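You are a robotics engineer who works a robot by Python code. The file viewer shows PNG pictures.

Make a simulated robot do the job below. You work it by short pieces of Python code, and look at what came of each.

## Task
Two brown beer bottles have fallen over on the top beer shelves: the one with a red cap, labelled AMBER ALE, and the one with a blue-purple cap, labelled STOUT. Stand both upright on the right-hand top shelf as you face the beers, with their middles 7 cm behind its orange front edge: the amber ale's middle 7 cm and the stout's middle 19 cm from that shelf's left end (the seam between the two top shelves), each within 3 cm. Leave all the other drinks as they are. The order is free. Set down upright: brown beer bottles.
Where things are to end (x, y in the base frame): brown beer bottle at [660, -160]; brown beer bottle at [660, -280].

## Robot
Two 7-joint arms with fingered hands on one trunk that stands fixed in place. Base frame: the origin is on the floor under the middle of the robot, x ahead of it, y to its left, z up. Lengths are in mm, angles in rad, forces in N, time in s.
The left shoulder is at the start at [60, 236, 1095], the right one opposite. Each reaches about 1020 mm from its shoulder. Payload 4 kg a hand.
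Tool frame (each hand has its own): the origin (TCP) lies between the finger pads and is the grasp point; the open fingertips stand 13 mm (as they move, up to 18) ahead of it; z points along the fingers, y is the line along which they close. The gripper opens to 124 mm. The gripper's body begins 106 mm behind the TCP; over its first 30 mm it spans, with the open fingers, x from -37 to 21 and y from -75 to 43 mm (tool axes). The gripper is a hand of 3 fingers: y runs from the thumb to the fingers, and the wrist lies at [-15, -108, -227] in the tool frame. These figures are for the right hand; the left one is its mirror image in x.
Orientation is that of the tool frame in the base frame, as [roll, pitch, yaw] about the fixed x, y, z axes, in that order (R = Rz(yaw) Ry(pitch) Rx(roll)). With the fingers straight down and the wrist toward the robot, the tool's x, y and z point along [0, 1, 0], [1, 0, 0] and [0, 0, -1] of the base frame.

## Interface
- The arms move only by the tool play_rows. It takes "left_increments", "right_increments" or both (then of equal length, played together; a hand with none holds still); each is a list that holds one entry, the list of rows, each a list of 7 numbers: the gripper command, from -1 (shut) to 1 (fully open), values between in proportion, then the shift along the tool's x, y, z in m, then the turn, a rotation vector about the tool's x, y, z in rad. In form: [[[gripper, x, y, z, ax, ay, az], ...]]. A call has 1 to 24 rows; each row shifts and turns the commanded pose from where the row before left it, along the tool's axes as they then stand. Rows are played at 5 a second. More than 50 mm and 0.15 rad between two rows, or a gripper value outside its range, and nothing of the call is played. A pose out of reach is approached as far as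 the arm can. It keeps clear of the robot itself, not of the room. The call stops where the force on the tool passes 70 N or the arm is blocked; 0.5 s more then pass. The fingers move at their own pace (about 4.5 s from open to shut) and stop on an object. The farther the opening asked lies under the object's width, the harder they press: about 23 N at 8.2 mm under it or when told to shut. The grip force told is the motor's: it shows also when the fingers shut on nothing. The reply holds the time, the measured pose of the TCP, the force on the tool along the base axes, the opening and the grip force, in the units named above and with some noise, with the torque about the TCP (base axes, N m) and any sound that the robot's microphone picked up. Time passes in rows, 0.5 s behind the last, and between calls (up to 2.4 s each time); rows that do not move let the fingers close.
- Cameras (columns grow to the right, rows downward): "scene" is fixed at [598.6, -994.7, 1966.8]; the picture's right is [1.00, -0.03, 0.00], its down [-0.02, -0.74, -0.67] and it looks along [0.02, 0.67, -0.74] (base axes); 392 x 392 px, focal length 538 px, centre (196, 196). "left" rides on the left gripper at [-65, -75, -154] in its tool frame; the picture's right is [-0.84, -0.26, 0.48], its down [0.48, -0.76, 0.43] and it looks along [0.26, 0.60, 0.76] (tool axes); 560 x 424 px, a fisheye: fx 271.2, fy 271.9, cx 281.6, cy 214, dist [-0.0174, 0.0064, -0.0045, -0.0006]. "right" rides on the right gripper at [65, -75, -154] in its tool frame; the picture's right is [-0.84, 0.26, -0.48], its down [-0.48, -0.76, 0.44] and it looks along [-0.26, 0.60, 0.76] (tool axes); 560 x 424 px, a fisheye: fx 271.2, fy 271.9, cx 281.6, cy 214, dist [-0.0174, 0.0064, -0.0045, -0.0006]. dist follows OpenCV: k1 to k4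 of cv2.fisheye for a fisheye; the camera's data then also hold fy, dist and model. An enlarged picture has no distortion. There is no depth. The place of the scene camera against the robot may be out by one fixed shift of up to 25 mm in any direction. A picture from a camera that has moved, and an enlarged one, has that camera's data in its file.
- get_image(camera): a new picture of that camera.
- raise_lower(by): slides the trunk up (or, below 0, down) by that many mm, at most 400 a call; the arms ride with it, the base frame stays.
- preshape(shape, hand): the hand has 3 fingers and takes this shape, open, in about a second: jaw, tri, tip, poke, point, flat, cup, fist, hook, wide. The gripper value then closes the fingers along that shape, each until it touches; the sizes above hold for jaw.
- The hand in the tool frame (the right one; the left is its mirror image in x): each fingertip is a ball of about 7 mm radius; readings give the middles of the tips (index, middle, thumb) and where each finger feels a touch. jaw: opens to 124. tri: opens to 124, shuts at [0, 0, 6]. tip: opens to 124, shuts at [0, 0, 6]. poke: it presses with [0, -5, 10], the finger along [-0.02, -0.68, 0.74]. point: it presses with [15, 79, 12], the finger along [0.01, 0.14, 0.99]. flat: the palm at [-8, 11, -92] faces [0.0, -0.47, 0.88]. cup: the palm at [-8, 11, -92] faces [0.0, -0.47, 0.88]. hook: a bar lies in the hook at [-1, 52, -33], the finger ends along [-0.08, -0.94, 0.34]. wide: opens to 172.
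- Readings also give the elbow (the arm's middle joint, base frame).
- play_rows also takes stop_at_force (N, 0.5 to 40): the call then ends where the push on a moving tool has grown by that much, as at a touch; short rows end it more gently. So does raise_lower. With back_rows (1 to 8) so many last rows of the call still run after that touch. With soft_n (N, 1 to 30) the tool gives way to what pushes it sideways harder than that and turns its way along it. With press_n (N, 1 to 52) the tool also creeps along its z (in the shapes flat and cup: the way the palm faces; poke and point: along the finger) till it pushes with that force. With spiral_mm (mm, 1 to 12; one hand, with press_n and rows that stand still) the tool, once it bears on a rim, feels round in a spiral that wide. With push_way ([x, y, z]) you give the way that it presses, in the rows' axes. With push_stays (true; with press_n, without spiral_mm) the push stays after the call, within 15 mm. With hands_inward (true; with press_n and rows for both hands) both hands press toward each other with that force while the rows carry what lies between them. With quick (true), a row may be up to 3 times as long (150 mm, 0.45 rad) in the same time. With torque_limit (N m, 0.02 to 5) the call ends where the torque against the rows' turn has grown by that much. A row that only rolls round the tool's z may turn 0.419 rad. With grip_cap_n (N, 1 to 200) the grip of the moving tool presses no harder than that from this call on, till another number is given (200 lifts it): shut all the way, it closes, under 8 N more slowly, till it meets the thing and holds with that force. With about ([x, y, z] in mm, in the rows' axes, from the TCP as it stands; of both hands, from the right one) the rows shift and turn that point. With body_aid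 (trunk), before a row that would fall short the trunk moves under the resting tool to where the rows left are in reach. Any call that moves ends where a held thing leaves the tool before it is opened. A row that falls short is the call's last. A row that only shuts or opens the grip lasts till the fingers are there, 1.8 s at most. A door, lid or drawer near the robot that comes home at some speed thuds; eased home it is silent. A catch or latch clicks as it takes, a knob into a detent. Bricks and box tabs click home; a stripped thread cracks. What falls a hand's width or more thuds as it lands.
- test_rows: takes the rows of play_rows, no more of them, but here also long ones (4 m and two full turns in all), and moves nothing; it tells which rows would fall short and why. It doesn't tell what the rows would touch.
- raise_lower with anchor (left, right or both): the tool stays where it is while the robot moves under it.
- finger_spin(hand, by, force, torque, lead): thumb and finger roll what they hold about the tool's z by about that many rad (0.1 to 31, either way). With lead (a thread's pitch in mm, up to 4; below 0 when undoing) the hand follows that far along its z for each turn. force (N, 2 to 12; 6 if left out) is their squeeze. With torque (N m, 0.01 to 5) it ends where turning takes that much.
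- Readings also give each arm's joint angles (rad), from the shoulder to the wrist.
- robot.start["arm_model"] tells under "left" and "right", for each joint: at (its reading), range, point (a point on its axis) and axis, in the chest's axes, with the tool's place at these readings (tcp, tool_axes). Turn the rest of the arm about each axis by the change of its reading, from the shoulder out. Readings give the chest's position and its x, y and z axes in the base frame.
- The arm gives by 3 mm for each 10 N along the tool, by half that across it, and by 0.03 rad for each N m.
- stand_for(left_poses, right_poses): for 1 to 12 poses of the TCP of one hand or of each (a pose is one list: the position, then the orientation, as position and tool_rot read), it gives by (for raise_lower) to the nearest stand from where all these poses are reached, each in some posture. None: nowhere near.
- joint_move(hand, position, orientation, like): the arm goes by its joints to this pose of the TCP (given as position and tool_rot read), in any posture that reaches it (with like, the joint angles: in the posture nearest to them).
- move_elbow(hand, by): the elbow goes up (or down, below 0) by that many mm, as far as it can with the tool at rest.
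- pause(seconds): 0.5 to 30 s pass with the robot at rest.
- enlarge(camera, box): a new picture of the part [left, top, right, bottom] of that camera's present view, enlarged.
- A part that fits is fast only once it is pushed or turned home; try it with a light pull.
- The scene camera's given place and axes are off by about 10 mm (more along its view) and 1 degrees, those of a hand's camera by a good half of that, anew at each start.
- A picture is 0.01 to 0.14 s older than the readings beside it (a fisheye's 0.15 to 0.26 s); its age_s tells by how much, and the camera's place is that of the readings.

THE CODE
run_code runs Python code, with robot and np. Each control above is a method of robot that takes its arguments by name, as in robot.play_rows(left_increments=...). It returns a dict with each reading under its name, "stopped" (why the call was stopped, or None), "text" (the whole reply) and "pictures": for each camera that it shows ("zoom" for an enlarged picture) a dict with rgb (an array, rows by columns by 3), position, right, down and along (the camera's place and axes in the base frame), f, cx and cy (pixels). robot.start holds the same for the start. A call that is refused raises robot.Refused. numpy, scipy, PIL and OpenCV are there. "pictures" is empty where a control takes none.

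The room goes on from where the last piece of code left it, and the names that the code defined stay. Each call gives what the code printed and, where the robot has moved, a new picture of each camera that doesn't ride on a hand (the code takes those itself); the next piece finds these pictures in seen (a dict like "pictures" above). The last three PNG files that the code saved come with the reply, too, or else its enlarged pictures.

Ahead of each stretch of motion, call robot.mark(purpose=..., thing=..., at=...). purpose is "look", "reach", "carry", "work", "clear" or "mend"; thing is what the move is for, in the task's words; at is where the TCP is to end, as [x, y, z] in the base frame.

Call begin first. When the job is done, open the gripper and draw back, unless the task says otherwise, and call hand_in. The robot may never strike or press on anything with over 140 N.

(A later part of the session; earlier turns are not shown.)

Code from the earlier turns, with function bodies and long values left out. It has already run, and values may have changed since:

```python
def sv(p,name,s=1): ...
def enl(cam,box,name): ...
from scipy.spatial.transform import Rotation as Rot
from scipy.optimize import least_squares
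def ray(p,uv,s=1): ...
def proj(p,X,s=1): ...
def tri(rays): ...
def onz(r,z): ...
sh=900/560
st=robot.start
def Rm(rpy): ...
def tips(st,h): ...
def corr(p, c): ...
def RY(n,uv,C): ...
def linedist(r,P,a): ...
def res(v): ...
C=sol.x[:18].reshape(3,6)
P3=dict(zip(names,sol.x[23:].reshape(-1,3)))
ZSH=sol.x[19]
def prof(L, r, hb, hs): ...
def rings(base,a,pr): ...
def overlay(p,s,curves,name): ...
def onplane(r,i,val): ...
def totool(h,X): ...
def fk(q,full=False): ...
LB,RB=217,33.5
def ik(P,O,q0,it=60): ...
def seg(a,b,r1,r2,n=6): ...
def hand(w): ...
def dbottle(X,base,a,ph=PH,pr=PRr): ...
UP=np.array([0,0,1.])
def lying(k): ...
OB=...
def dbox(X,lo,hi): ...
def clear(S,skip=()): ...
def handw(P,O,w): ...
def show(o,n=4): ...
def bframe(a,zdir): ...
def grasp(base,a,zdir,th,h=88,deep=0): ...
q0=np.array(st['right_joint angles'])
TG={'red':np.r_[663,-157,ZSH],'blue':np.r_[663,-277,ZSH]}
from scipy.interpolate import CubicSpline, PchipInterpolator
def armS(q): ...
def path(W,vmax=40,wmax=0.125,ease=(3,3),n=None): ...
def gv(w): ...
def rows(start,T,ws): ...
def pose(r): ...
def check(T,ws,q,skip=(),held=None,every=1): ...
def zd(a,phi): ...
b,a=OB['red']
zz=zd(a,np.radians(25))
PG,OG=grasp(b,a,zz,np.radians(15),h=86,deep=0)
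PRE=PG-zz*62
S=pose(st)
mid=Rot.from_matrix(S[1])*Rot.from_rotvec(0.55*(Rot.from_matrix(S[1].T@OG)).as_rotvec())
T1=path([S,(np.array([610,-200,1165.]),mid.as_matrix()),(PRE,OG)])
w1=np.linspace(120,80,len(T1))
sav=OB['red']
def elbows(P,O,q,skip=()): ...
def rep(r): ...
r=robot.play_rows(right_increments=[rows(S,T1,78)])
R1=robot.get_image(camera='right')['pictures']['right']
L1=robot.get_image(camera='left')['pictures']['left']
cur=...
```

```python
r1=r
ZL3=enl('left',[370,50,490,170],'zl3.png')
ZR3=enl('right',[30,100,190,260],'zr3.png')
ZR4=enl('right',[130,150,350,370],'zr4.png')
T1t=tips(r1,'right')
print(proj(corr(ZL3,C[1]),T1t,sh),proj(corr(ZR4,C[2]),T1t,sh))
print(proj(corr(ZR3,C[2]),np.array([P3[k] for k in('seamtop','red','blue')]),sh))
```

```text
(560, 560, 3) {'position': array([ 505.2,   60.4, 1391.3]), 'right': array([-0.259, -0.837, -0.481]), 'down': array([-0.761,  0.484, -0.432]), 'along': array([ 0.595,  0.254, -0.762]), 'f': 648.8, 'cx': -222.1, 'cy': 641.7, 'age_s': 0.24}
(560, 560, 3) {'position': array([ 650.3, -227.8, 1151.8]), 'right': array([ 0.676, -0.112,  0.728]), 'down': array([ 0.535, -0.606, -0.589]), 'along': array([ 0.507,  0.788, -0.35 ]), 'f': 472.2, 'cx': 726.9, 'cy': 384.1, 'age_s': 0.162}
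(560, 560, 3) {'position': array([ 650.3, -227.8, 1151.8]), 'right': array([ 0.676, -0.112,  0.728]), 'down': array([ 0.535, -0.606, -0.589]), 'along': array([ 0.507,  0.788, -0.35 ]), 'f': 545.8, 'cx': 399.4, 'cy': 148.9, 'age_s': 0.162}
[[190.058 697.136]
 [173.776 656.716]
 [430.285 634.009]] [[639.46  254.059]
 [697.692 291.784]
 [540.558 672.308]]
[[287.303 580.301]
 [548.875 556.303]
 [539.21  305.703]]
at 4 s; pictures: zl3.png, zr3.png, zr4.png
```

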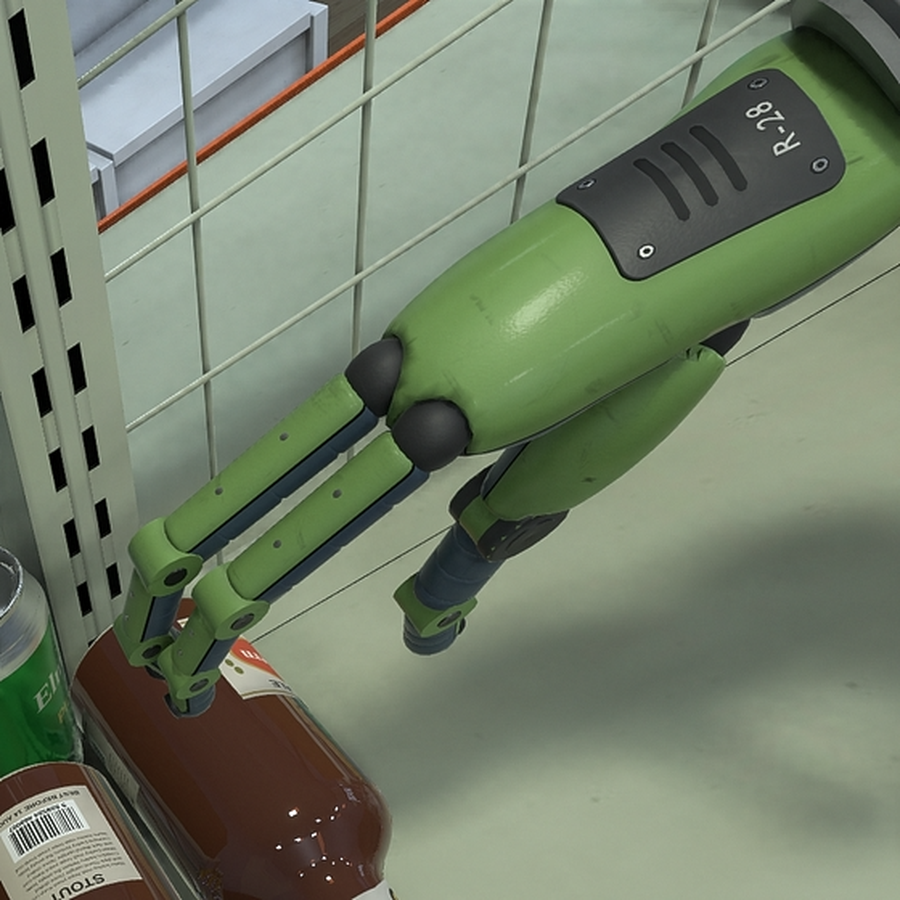

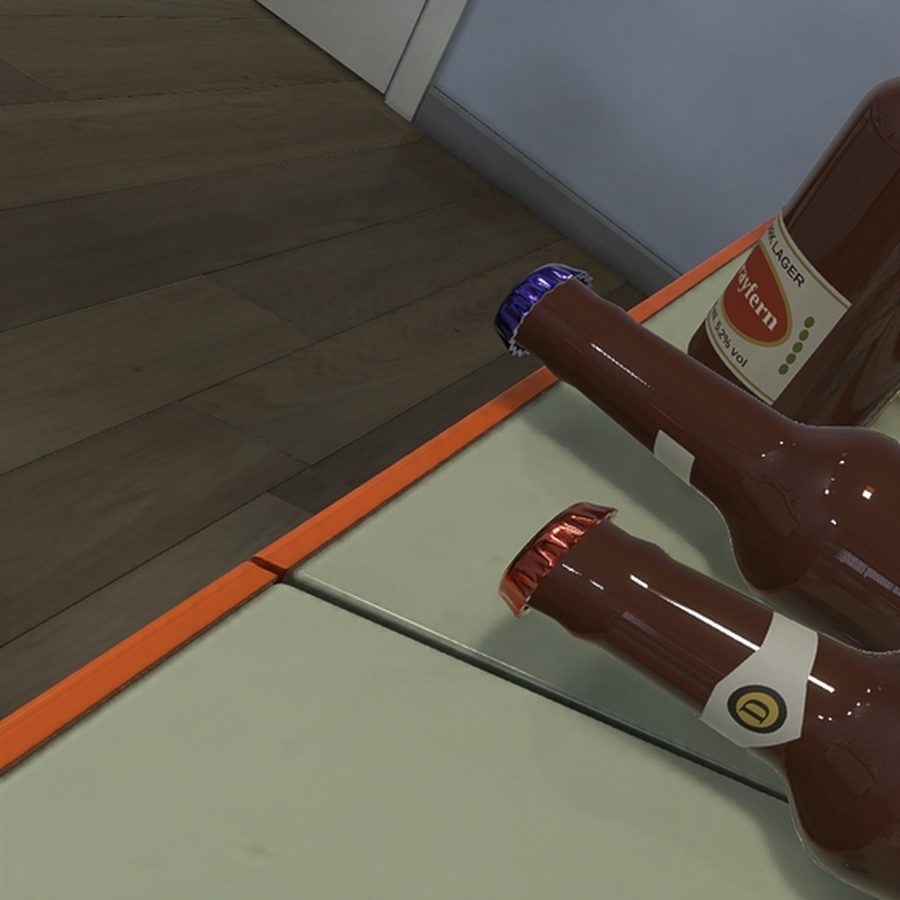

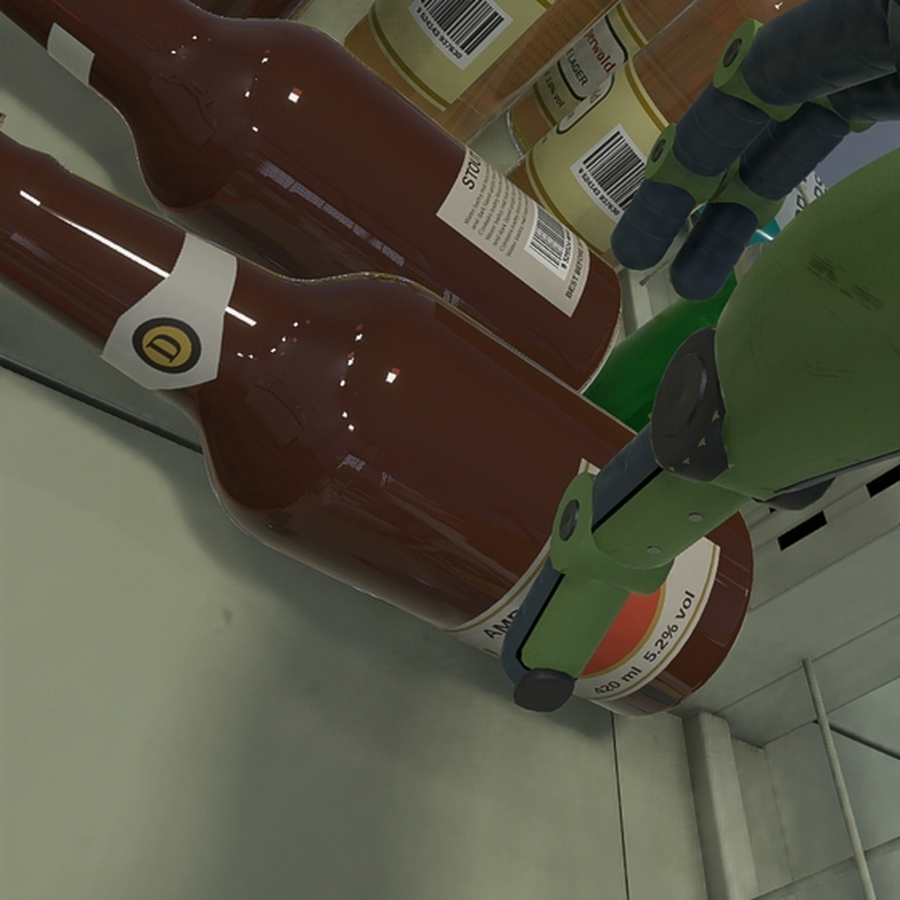

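```python
b,a=OB['red'];B=bframe(a,zz);cc=B[:,1]
PG1=PG-4.8*cc-0.5*zz
CMD=(PRE,OG)
T=path([CMD,(PG1,OG)],n=5,ease=(0,1))
r=robot.play_rows(right_increments=[rows(CMD,T,78)],stop_at_force=5);rep(r);print(PG1)
B0=bframe(a,-UP);print((tips(r,'right')-b)@B0)
p=robot.enlarge(camera='left',box=[345,90,475,220])['pictures']['zoom'];overlay(corr(p,C[1]),sh,cur,'a.png')
p=robot.get_image(camera='right')['pictures']['right'];overlay(corr(p,C[2]),2,cur,'b.png')
```

```text
stopped None t 7.5
  position [765.1, -91.3, 1007.4]
  tool_rot [2.687, 0.238, 2.949]
  contact_force [0.7, -0.4, 0.7]
  moment [-0.02, 0.0, 0.0]
  finger_gap 77.2
  gripper_force 0.0
  fingertips [[8.3, 46.8, 5.0], [-9.1, 45.7, 5.1], [0.6, -46.0, 5.3]]
  joint angles [0.199, 0.81, 0.284, 1.356, 0.738, 0.822, -2.087]
  elbow [370.5, -371.1, 1312.3]
{'left_position': [579.6, 125.0, 1239.2], 'right_touch': [None, None, [4.2, -23.9, -12.1]], 'chest position': [2.2, -0.1, 1095.8]}
[ 767.097  -92.634 1007.165]
[[ 96.202  39.861 -16.685]
 [ 79.371  37.009 -20.23 ]
 [ 88.502 -44.782  21.362]]
at 8 s; pictures: scene, a.png, b.png
```

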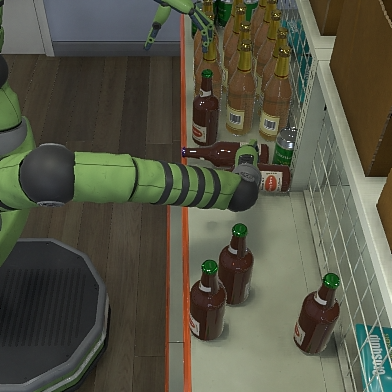

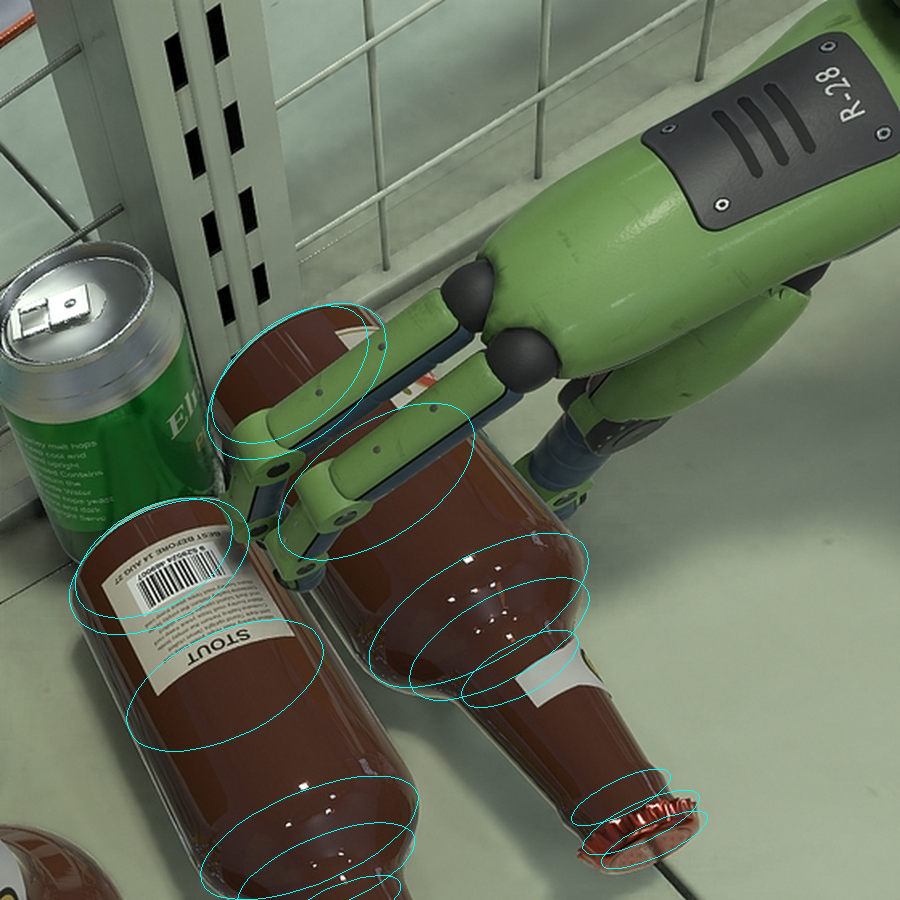

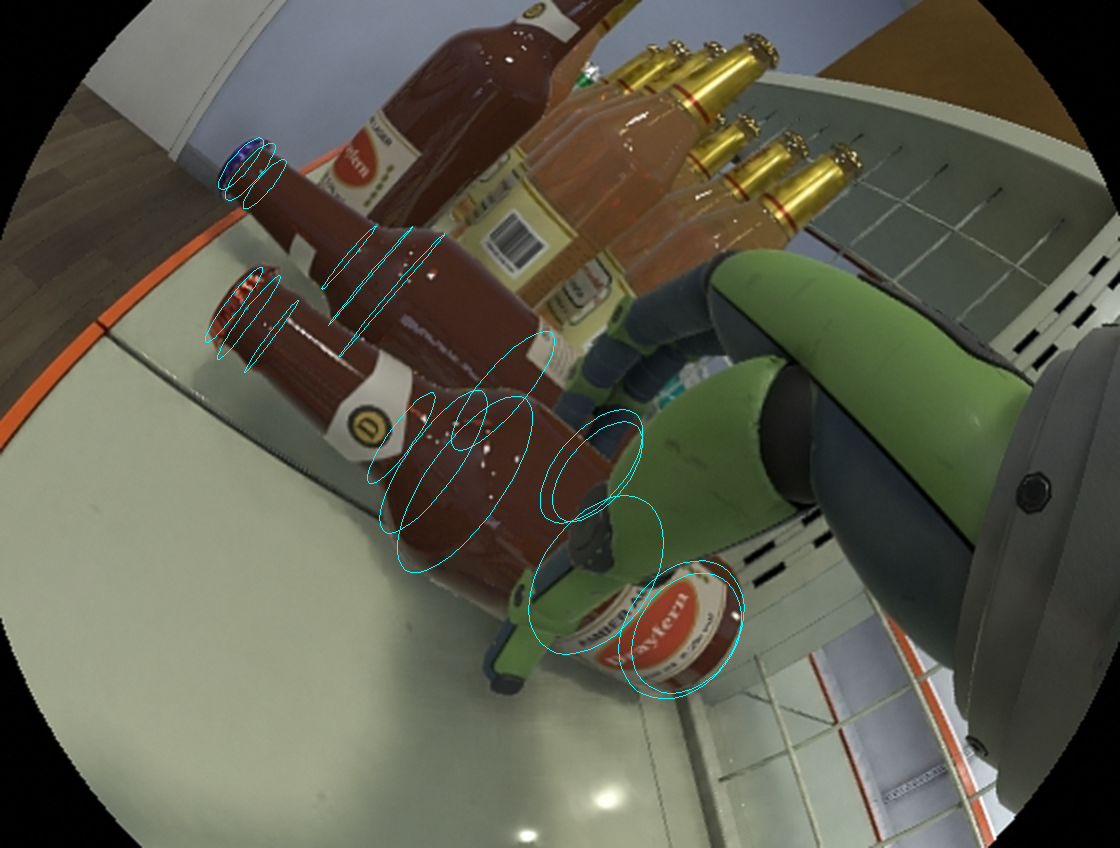

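```python
r2=r;CMD=(PG1,OG)
Pp,Op=pose(r1)
for nm,u1,u2 in(('thIP',(451,620),(570,518)),('thMP',(530,541),(690,395)),('iDIP',(198,686),(659,148)),('iPIP',(241,621),(732,52))):
    X,e=tri([ray(corr(ZL3,C[1]),u1,sh),ray(corr(ZR4,C[2]),u2,sh)]);print(nm,(X-Pp)@Op,e)
def tplane(rr,x):
    o,d=(rr[0]-Pp)@Op,rr[1]@Op;return o+d*(x-o[0])/d[0]
print('mPIP',tplane(ray(corr(ZL3,C[1]),(175,577),sh),-5),'mDIP',tplane(ray(corr(ZL3,C[1]),(151,654),sh),-3))
print(r['text'][-900:])
p=robot.enlarge(camera='right',box=[190,170,380,360])['pictures']['zoom'];overlay(corr(p,C[2]),sh,[],'a.png')
```

```text
thIP [ 13.628 -27.561 -20.242] [0.113 0.113]
thMP [ 17.691 -19.535 -59.504] [1.09 1.09]
iDIP [ 19.003  59.449 -16.749] [0.295 0.295]
iPIP [ 20.631  62.957 -47.996] [0.549 0.549]
mPIP [ -5.     69.791 -41.243] mDIP [-3.    62.444 -7.499]
er_gap: 123.4
left_gripper_force: 0.1
left_shape: jaw
left_fingertips: [[-8.2, 69.4, 4.9], [8.6, 69.2, 4.5], [0.2, -69.0, 1.6]]
left_joint angles: [-0.469, 0.145, 0.016, 1.726, -0.723, 0.918, 0.716]
left_elbow: [143.4, 323.4, 1477.2]
right_position: [765.1, -91.3, 1007.4]
right_tool_rot: [2.687, 0.238, 2.949]
right_contact_force: [0.7, -0.4, 0.7]
right_moment: [-0.02, 0.0, 0.0]
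right_finger_gap: 77.2
right_gripper_force: 0.0
right_shape: jaw
right_fingertips: [[8.3, 46.8, 5.0], [-9.1, 45.7, 5.1], [0.6, -46.0, 5.3]]
right_touch: [-, -, [4.2, -23.9, -12.1]]
right_joint angles: [0.199, 0.81, 0.284, 1.356, 0.738, 0.822, -2.087]
right_elbow: [370.5, -371.1, 1312.3]
right joints allow a turn about the tool's z of: [6.283, -1.745]
trunk travel left (down, up): [-458.0, 132.0]
chest position: [2.2, -0.1, 1095.8]
chest axes: [[1.0, -0.0001, -0.0021], [0.0001, 1.0, 0.0003], [0.0021, -0.0003, 1.0]]
at 8 s; pictures: a.png
```

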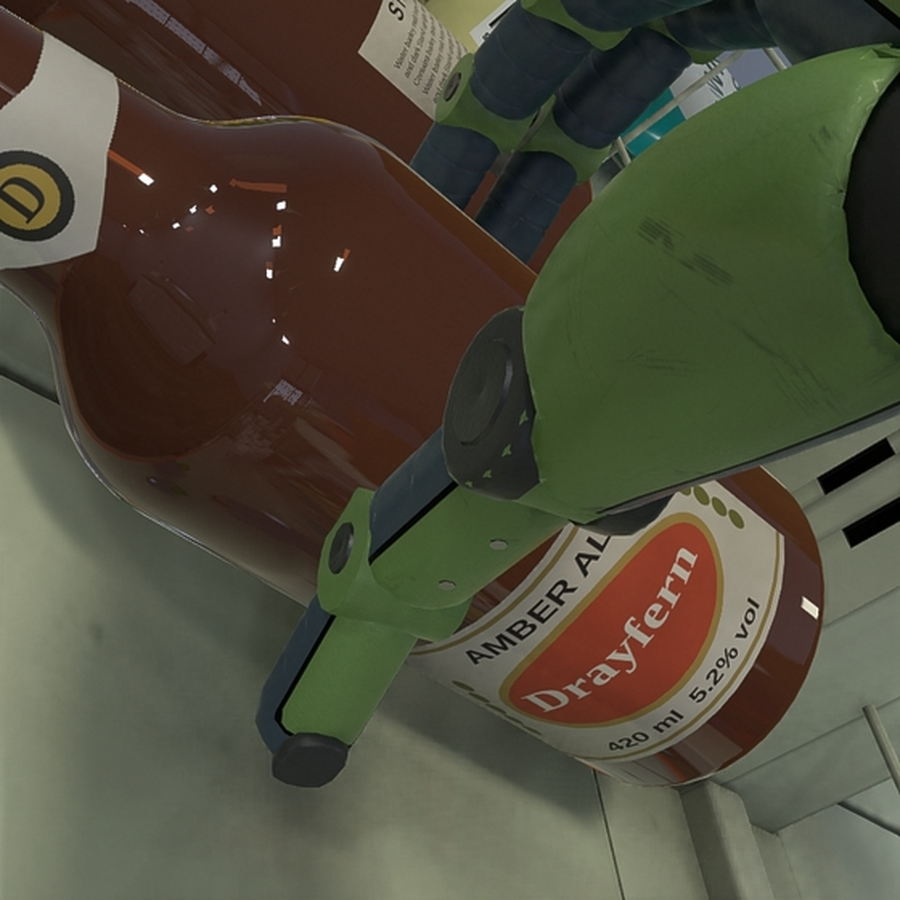

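```python
def hand(w):
    t=(124-w)/47.;S=[]
    f=lambda A,B:[np.array(x)+(np.array(y)-x)*t for x,y in zip(A,B)]
    th=f([(0,-22,-112),(0,-42,-64),(0,-58,-24),(0,-69,2)],[(0,-22,-112),(4,-22,-60),(4,-30,-20),(.6,-46,5)]);rr=[20,14,8.5,7.3]
    for i in range(3):S+=seg(th[i],th[i+1],rr[i],rr[i+1])
    for g in(f([(-14,39,-100),(-14,81,-54),(-11,81,-17),(-9,69,5)],[(-14,39,-100),(-14,70,-46),(-11,62,-12),(-9,46,5)]),
             f([(14,35,-98),(13,66,-50),(10,71,-18),(8,69,5)],[(14,35,-98),(12,63,-48),(10,59,-17),(8,46.5,5)])):
        rr=[11,10,9,7.3]
        for i in range(3):S+=seg(g[i],g[i+1],rr[i],rr[i+1])
    S+=seg((-2,-55,-140),(0,25,-108),28,24)+seg((-15,-60,-160),(-15,-108,-227),45,50)+[np.array([65,-80,-170,28])]
    return np.array(S)
S=pose(r2)
ft=np.array([0,46.3,5]);F0=S[0]+S[1]@ft
def Oof(a,phi,th): return bframe(a,zd(a,np.radians(phi)))@Rot.from_rotvec([0,-np.radians(th),0]).as_matrix()
T=[]
for u in (0.12,0.3,0.5,0.7,0.88,1.0):
    O=Oof(a,25-14*u,15);T.append((F0-31*u*B0[:,1]+1.5*u*a-O@ft,O))
check(T,77,r2['right_joint angles'],skip=('red',))
robot.mark(purpose='work',thing='brown beer bottle (AMBER ALE): ease it off the stout to make room for the fingers',at=T[-1][0].round().tolist())
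r=robot.play_rows(right_increments=[rows(S,T,78)],stop_at_force=14);rep(r);print(T[-1][0])
print((tips(r,'right')-b)@B0)
ZA=robot.enlarge(camera='left',box=[355,85,495,225])['pictures']['zoom']
cur2=rings(b-29*B0[:,1],a,prof(LB,RB,128,152))+rings(*OB['blue'],prof(LB,RB,128,152))
overlay(corr(ZA,C[1]),sh,cur2,'a.png')
RB_=robot.get_image(camera='right')['pictures']['right'];overlay(corr(RB_,C[2]),2,cur2,'b.png')
```

```text
0 [ 764.  -95. 1009.] q[ 0.18  0.81  0.26  1.34  0.71  0.83 -2.06] e0.00 H[blue:2 shelf:8 can:38] A[g1:38]
1 [ 764. -102. 1011.] q[ 0.15  0.79  0.23  1.34  0.68  0.83 -2.03] e0.00 H[blue:7 shelf:12 can:40] A[g1:40]
2 [ 763. -108. 1013.] q[ 0.12  0.78  0.2   1.33  0.64  0.83 -1.99] e0.00 H[blue:13 shelf:16 can:42] A[g1:44]
3 [ 762. -115. 1015.] q[ 0.1   0.76  0.16  1.33  0.59  0.84 -1.95] e0.00 H[blue:19 shelf:20 can:45] A[g1:49]
4 [ 761. -121. 1017.] q[ 0.07  0.75  0.13  1.32  0.56  0.84 -1.92] e0.00 H[blue:24 shelf:24 can:47] A[g1:55]
5 [ 761. -125. 1019.] q[ 0.05  0.75  0.11  1.32  0.53  0.85 -1.9 ] e0.00 H[blue:26 shelf:27 can:49] A[g1:59]
stopped None t 9.5
  position [760.3, -123.1, 1020.7]
  tool_rot [2.946, 0.257, 3.011]
  contact_force [0.8, 0.5, -0.8]
  moment [0.03, 0.01, -0.02]
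  finger_gap 79.1
  gripper_force 0.1
  fingertips [[8.3, 46.8, 5.0], [-9.1, 45.7, 5.1], [0.0, -47.0, 5.4]]
  joint angles [0.049, 0.738, 0.115, 1.321, 0.524, 0.846, -1.89]
  elbow [354.1, -338.3, 1342.7]
{'left_position': [580.2, 126.0, 1237.9], 'right_touch': [None, [-8.7, 39.5, 6.5], None], 'chest position': [2.2, 0.2, 1095.8]}
[ 760.842 -124.501 1018.698]
[[ 98.347   9.764 -18.28 ]
 [ 81.514   7.853 -22.401]
 [ 90.243 -82.696  -2.379]]
at 10 s; pictures: scene, a.png, b.png
```

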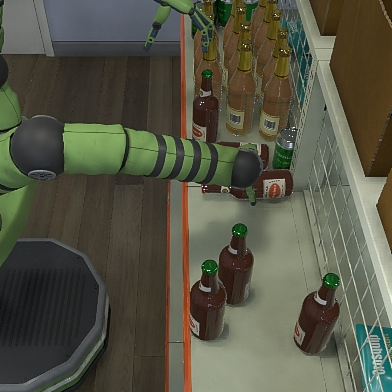

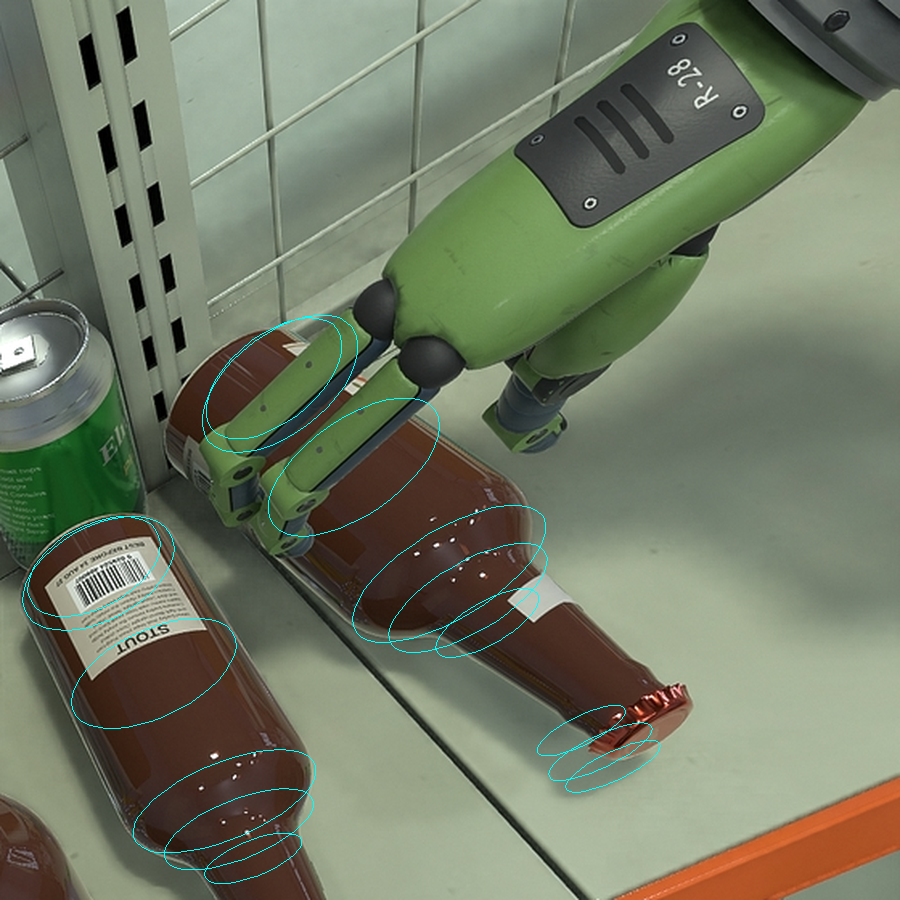

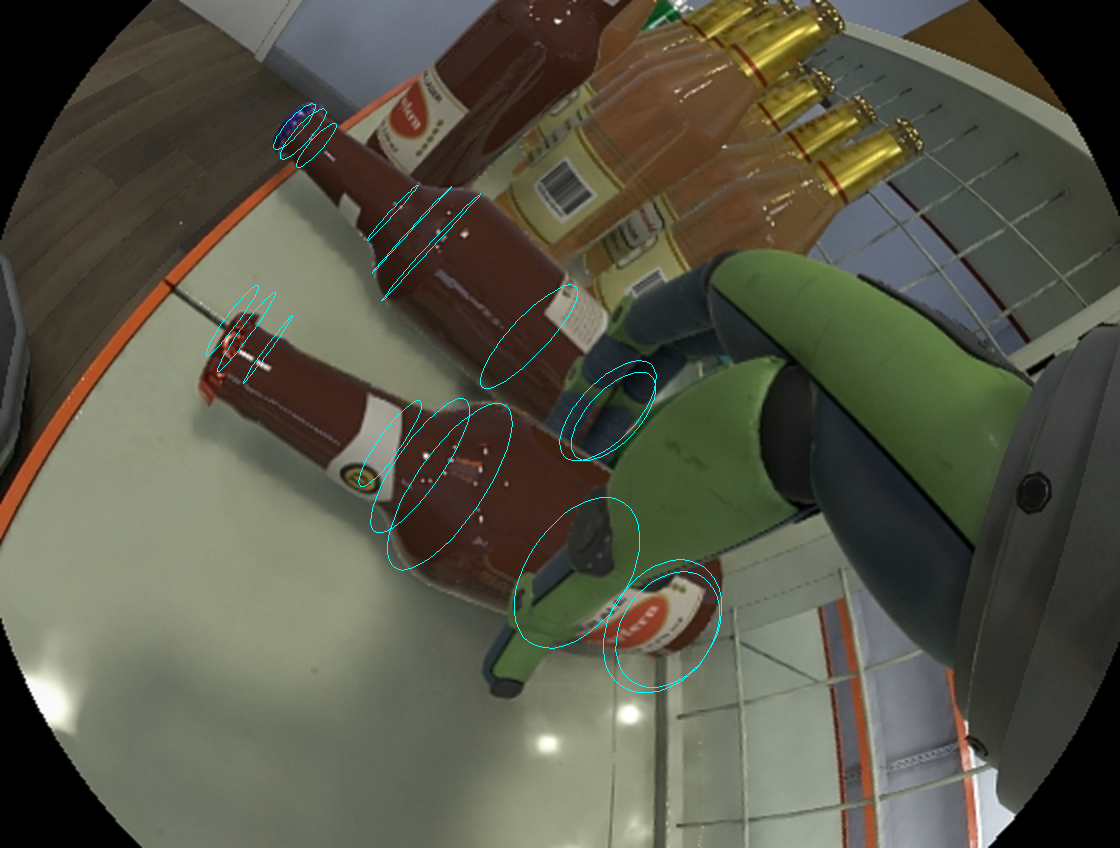

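```python
r3=r;CMD=T[-1]
def fitlying(caprays,silrays,v0,neck=()):
    def f(v):
        cap=np.r_[v[:2],ZSH+RB];a=np.array([np.cos(v[2]),np.sin(v[2]),0])
        return np.r_[np.concatenate([np.cross(cap-o,d) for o,d in caprays]),[abs(linedist(x,cap,a))-RB for x in silrays]]
    s=least_squares(f,v0);print(s.x,s.fun.round(1));v=s.x
    a=-np.array([np.cos(v[2]),np.sin(v[2]),0]);return np.r_[v[:2],ZSH+RB]-a*LB,a
pa,pb=corr(ZA,C[1]),corr(RB_,C[2])
OB['red']=fitlying([ray(pa,(648,727),sh),ray(pb,(220,354),2)],[ray(pa,u,sh) for u in((470,452),(512,484),(300,583),(362,627))]+[ray(pb,u,2) for u in((525,415),(590,460),(425,583),(495,608))],[635,-125,0.1])
print(OB['red'])
cur2=rings(*OB['red'],prof(LB,RB,128,152))+rings(*OB['blue'],prof(LB,RB,128,152))
p=robot.enlarge(camera='left',box=[355,85,495,225])['pictures']['zoom'];overlay(corr(p,C[1]),sh,cur2,'a.png')
p=robot.enlarge(camera='right',box=[90,110,370,390])['pictures']['zoom'];overlay(corr(p,C[2]),sh,cur2,'b.png')
b,a=OB['red'];B0=bframe(a,-UP);print((tips(r3,'right')-b)@B0)
def grasp2(b,a,O,h,yc=9,zc=-13):
    return b+a*h-O@np.array([1.5,yc,zc]),O
for phi in(0,4,8):
  for zc in(-10,-14,-18):
    P,O=grasp2(b,a,Oof(a,phi,15),84,9,zc)
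    print(phi,zc,P.round(),show(clear(handw(P,O,88)),5),'|',show(clear(armS(ik(P,O,r3['right_joint angles'])[0])),1))
```

```text
[ 641.014 -119.537    0.079] [-0.9 -1.7  0.5  1.4  1.4  0.9  1.9  0.9  0.8 -2.1  1.6  0.8 -0.6 -1.1]
(array([ 857.341, -102.457, 1004.364]), array([-0.997, -0.079, -0.   ]))
[[ 97.514  34.805 -18.28 ]
 [ 81.196  30.254 -22.401]
 [104.141 -57.773  -2.379]]
0 -10 [ 778. -118.  995.] blue:-3 red:3 shelf:10 can:36 post:67 | g1:92
0 -14 [ 779. -118.  991.] blue:-4 red:3 shelf:6 can:35 post:66 | g1:90
0 -18 [ 780. -118.  987.] blue:-5 red:1 shelf:2 can:34 post:65 | g1:89
4 -10 [ 778. -117.  994.] blue:-2 red:3 shelf:8 can:36 post:68 | g1:76
4 -14 [ 779. -117.  991.] blue:-3 red:3 shelf:5 can:35 post:67 | g1:74
4 -18 [ 780. -116.  987.] blue:-4 shelf:1 red:1 can:34 post:66 | g1:73
8 -10 [ 778. -116.  994.] blue:0 red:3 shelf:4 can:36 post:68 | g1:59
8 -14 [ 779. -116.  990.] blue:-2 shelf:1 red:3 can:35 post:67 | g1:59
8 -18 [ 780. -115.  986.] shelf:-3 blue:-3 red:1 can:34 post:66 | g1:58
at 10 s; pictures: a.png, b.png
```

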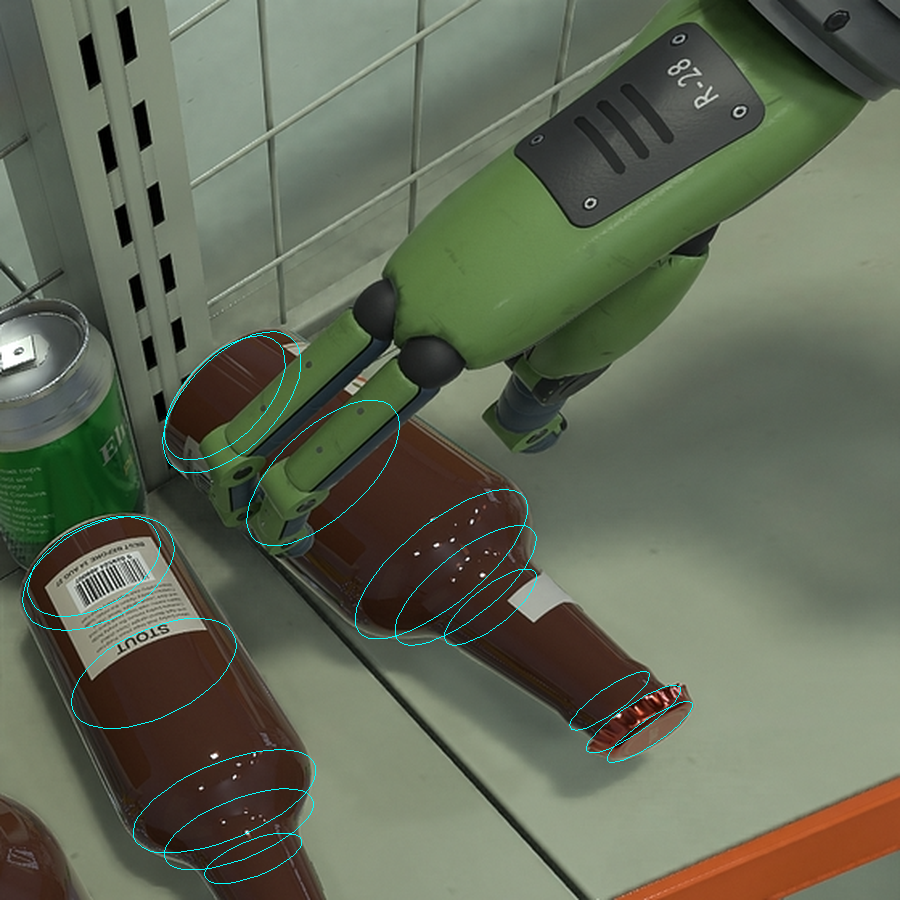

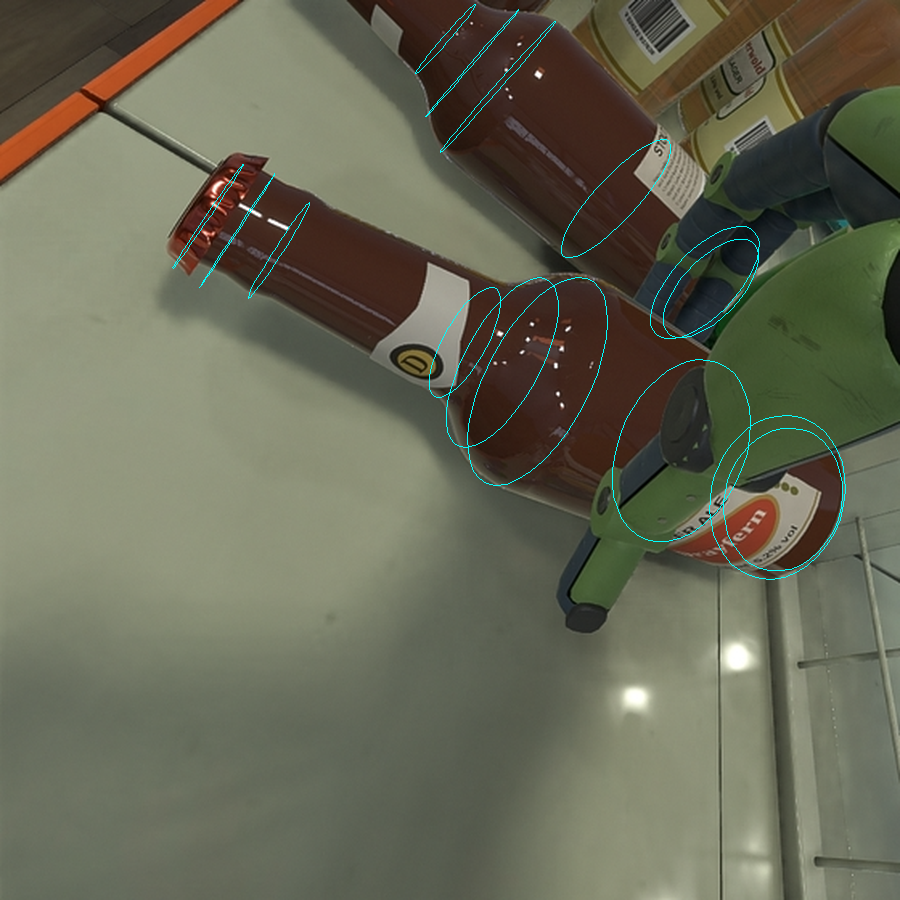

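```python
S=pose(r3)
OB['red']=(OB['red'][0]+np.array([0,-2.5,0]),OB['red'][1]);b,a=OB['red']
a_h=np.array([-np.cos(0.06),-np.sin(0.06),0])
OG=Oof(a_h,3,15);PG,_=grasp2(b,a,OG,89,11.5,-15)
Om=(Rot.from_matrix(S[1])*Rot.from_rotvec(0.45*Rot.from_matrix(S[1].T@OG).as_rotvec())).as_matrix()
T=path([S,grasp2(b,a,Om,90,8.5,3),(PG,OG)],n=6,ease=(1,1))
check(T,84,r3['right_joint angles'])
robot.mark(purpose='reach',thing='brown beer bottle (AMBER ALE, red cap)',at=PG.round().tolist())
r=robot.play_rows(right_increments=[rows(S,T,84)],stop_at_force=6);rep(r);print(PG)
print((tips(r,'right')-b)@B0)
cur2=rings(*OB['red'],prof(LB,RB,128,152))+rings(*OB['blue'],prof(LB,RB,128,152))
p=robot.enlarge(camera='left',box=[355,85,495,225])['pictures']['zoom'];overlay(corr(p,C[1]),sh,cur2,'a.png')
p=robot.enlarge(camera='right',box=[100,90,400,390])['pictures']['zoom'];overlay(corr(p,C[2]),sh,cur2,'b.png')
```

```text
0 [ 762. -122. 1018.] q[ 0.04  0.76  0.11  1.3   0.51  0.86 -1.89] e0.00 H[red:1 blue:21 shelf:26] A[g1:63]
1 [ 766. -121. 1011.] q[ 0.03  0.78  0.1   1.26  0.48  0.88 -1.89] e0.00 H[red:-0 blue:15 shelf:21] A[g1:66]
2 [ 769. -121. 1005.] q[ 0.01  0.8   0.08  1.23  0.45  0.91 -1.89] e0.00 H[red:-1 blue:10 shelf:16] A[g1:69]
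3 [ 771. -121.  999.] q[ 0.    0.83  0.07  1.2   0.43  0.93 -1.89] e0.00 H[red:-1 blue:6 shelf:12] A[g1:72]
4 [ 774. -122.  993.] q[-0.01  0.85  0.06  1.17  0.4   0.95 -1.89] e0.00 H[red:-0 blue:4 shelf:7] A[g1:74]
5 [ 775. -122.  990.] q[-0.02  0.86  0.05  1.16  0.39  0.97 -1.89] e0.00 H[red:0 blue:4 shelf:4] A[g1:75]
stopped None t 11.6
  position [775.6, -123.9, 988.8]
  tool_rot [3.09, 0.257, -3.091]
  contact_force [0.0, 0.1, 0.4]
  moment [0.0, -0.01, 0.0]
  finger_gap 82.0
  gripper_force 0.1
  fingertips [[8.1, 49.2, 5.1], [-9.4, 48.4, 5.0], [0.0, -47.0, 5.4]]
  joint angles [-0.014, 0.853, 0.058, 1.159, 0.38, 0.972, -1.89]
  elbow [384.8, -307.8, 1315.1]
{'left_position': [580.2, 126.0, 1237.9], 'chest position': [2.3, 0.1, 1095.8]}
[ 774.583 -122.37   989.68 ]
[[ 88.767  37.13   20.094]
 [ 71.886  35.85   15.59 ]
 [ 82.308 -59.147  23.123]]
at 12 s; pictures: scene, a.png, b.png
```

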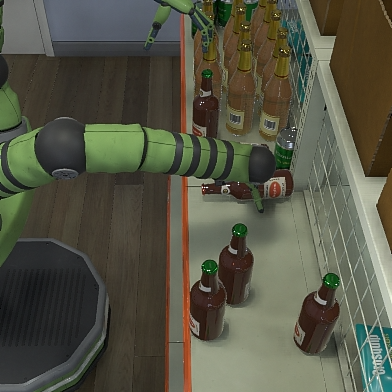

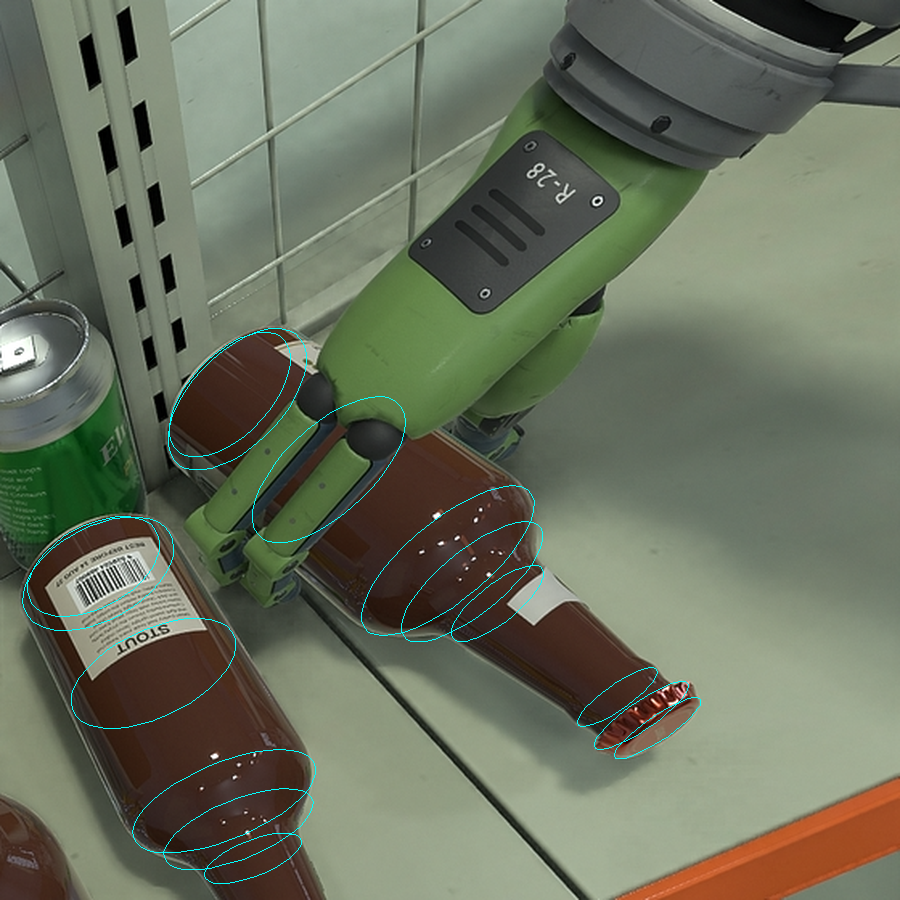

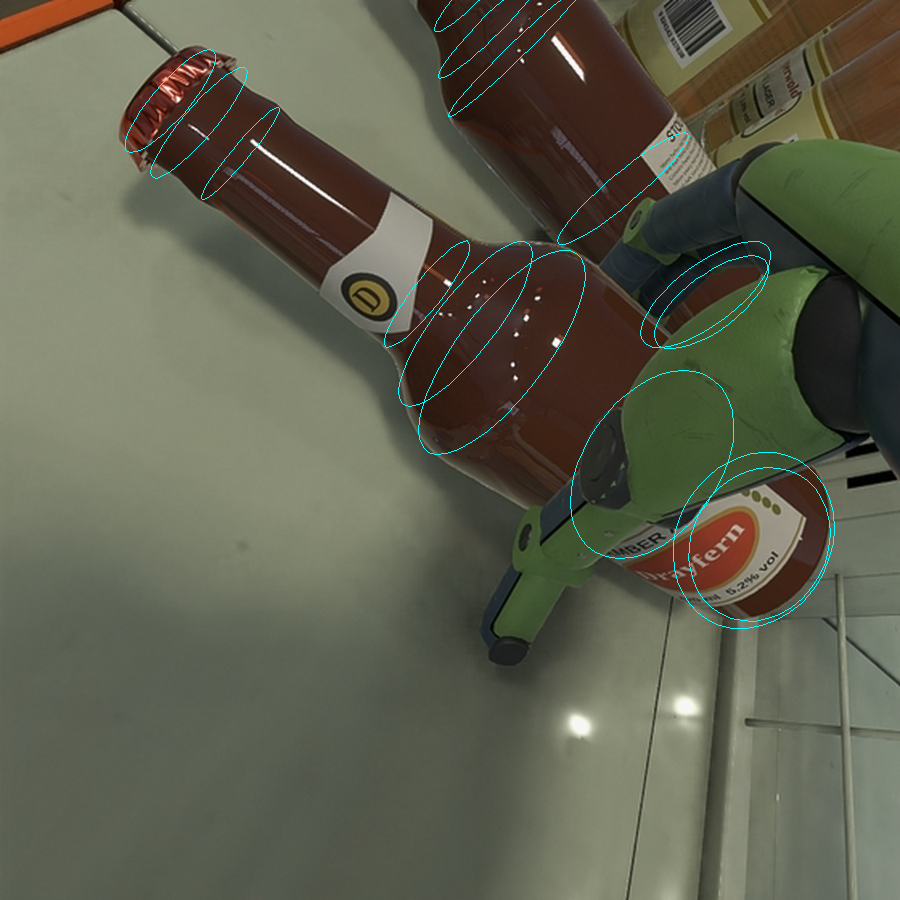

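```python
r4=r
r=robot.play_rows(right_increments=[[[-1,0,0,0,0,0,0]]]);rep(r)
print((tips(r,'right')-b)@B0)
p=robot.enlarge(camera='left',box=[355,85,495,225])['pictures']['zoom'];overlay(corr(p,C[1]),sh,cur2,'a.png')
p=robot.enlarge(camera='right',box=[100,90,400,390])['pictures']['zoom'];overlay(corr(p,C[2]),sh,cur2,'b.png');pG=p
```

```text
stopped None t 12.7
  position [775.4, -124.2, 988.7]
  tool_rot [3.09, 0.256, -3.092]
  contact_force [-1.1, -1.0, -0.3]
  moment [0.04, 0.01, 0.07]
  finger_gap 84.0
  gripper_force 22.6
  fingertips [[7.3, 43.5, 4.8], [-8.8, 45.2, 4.8], [-0.6, -38.2, 8.5]]
  joint angles [-0.012, 0.853, 0.058, 1.159, 0.382, 0.972, -1.892]
  elbow [384.8, -307.8, 1315.1]
{'left_position': [580.1, 125.9, 1237.9], 'left_mean force': [-0.01, 0.13, -0.02], 'right_mean force': [-0.21, -0.59, -0.06], 'right_touch': [[7.0, 39.7, 4.5], [-8.4, 42.2, 4.2], [3.6, -20.1, -18.1]], 'chest position': [2.3, 0.1, 1095.8]}
[[ 88.339  31.125  19.979]
 [ 72.743  32.368  15.818]
 [ 81.075 -50.522  25.629]]
at 13 s; pictures: scene, a.png, b.png
```

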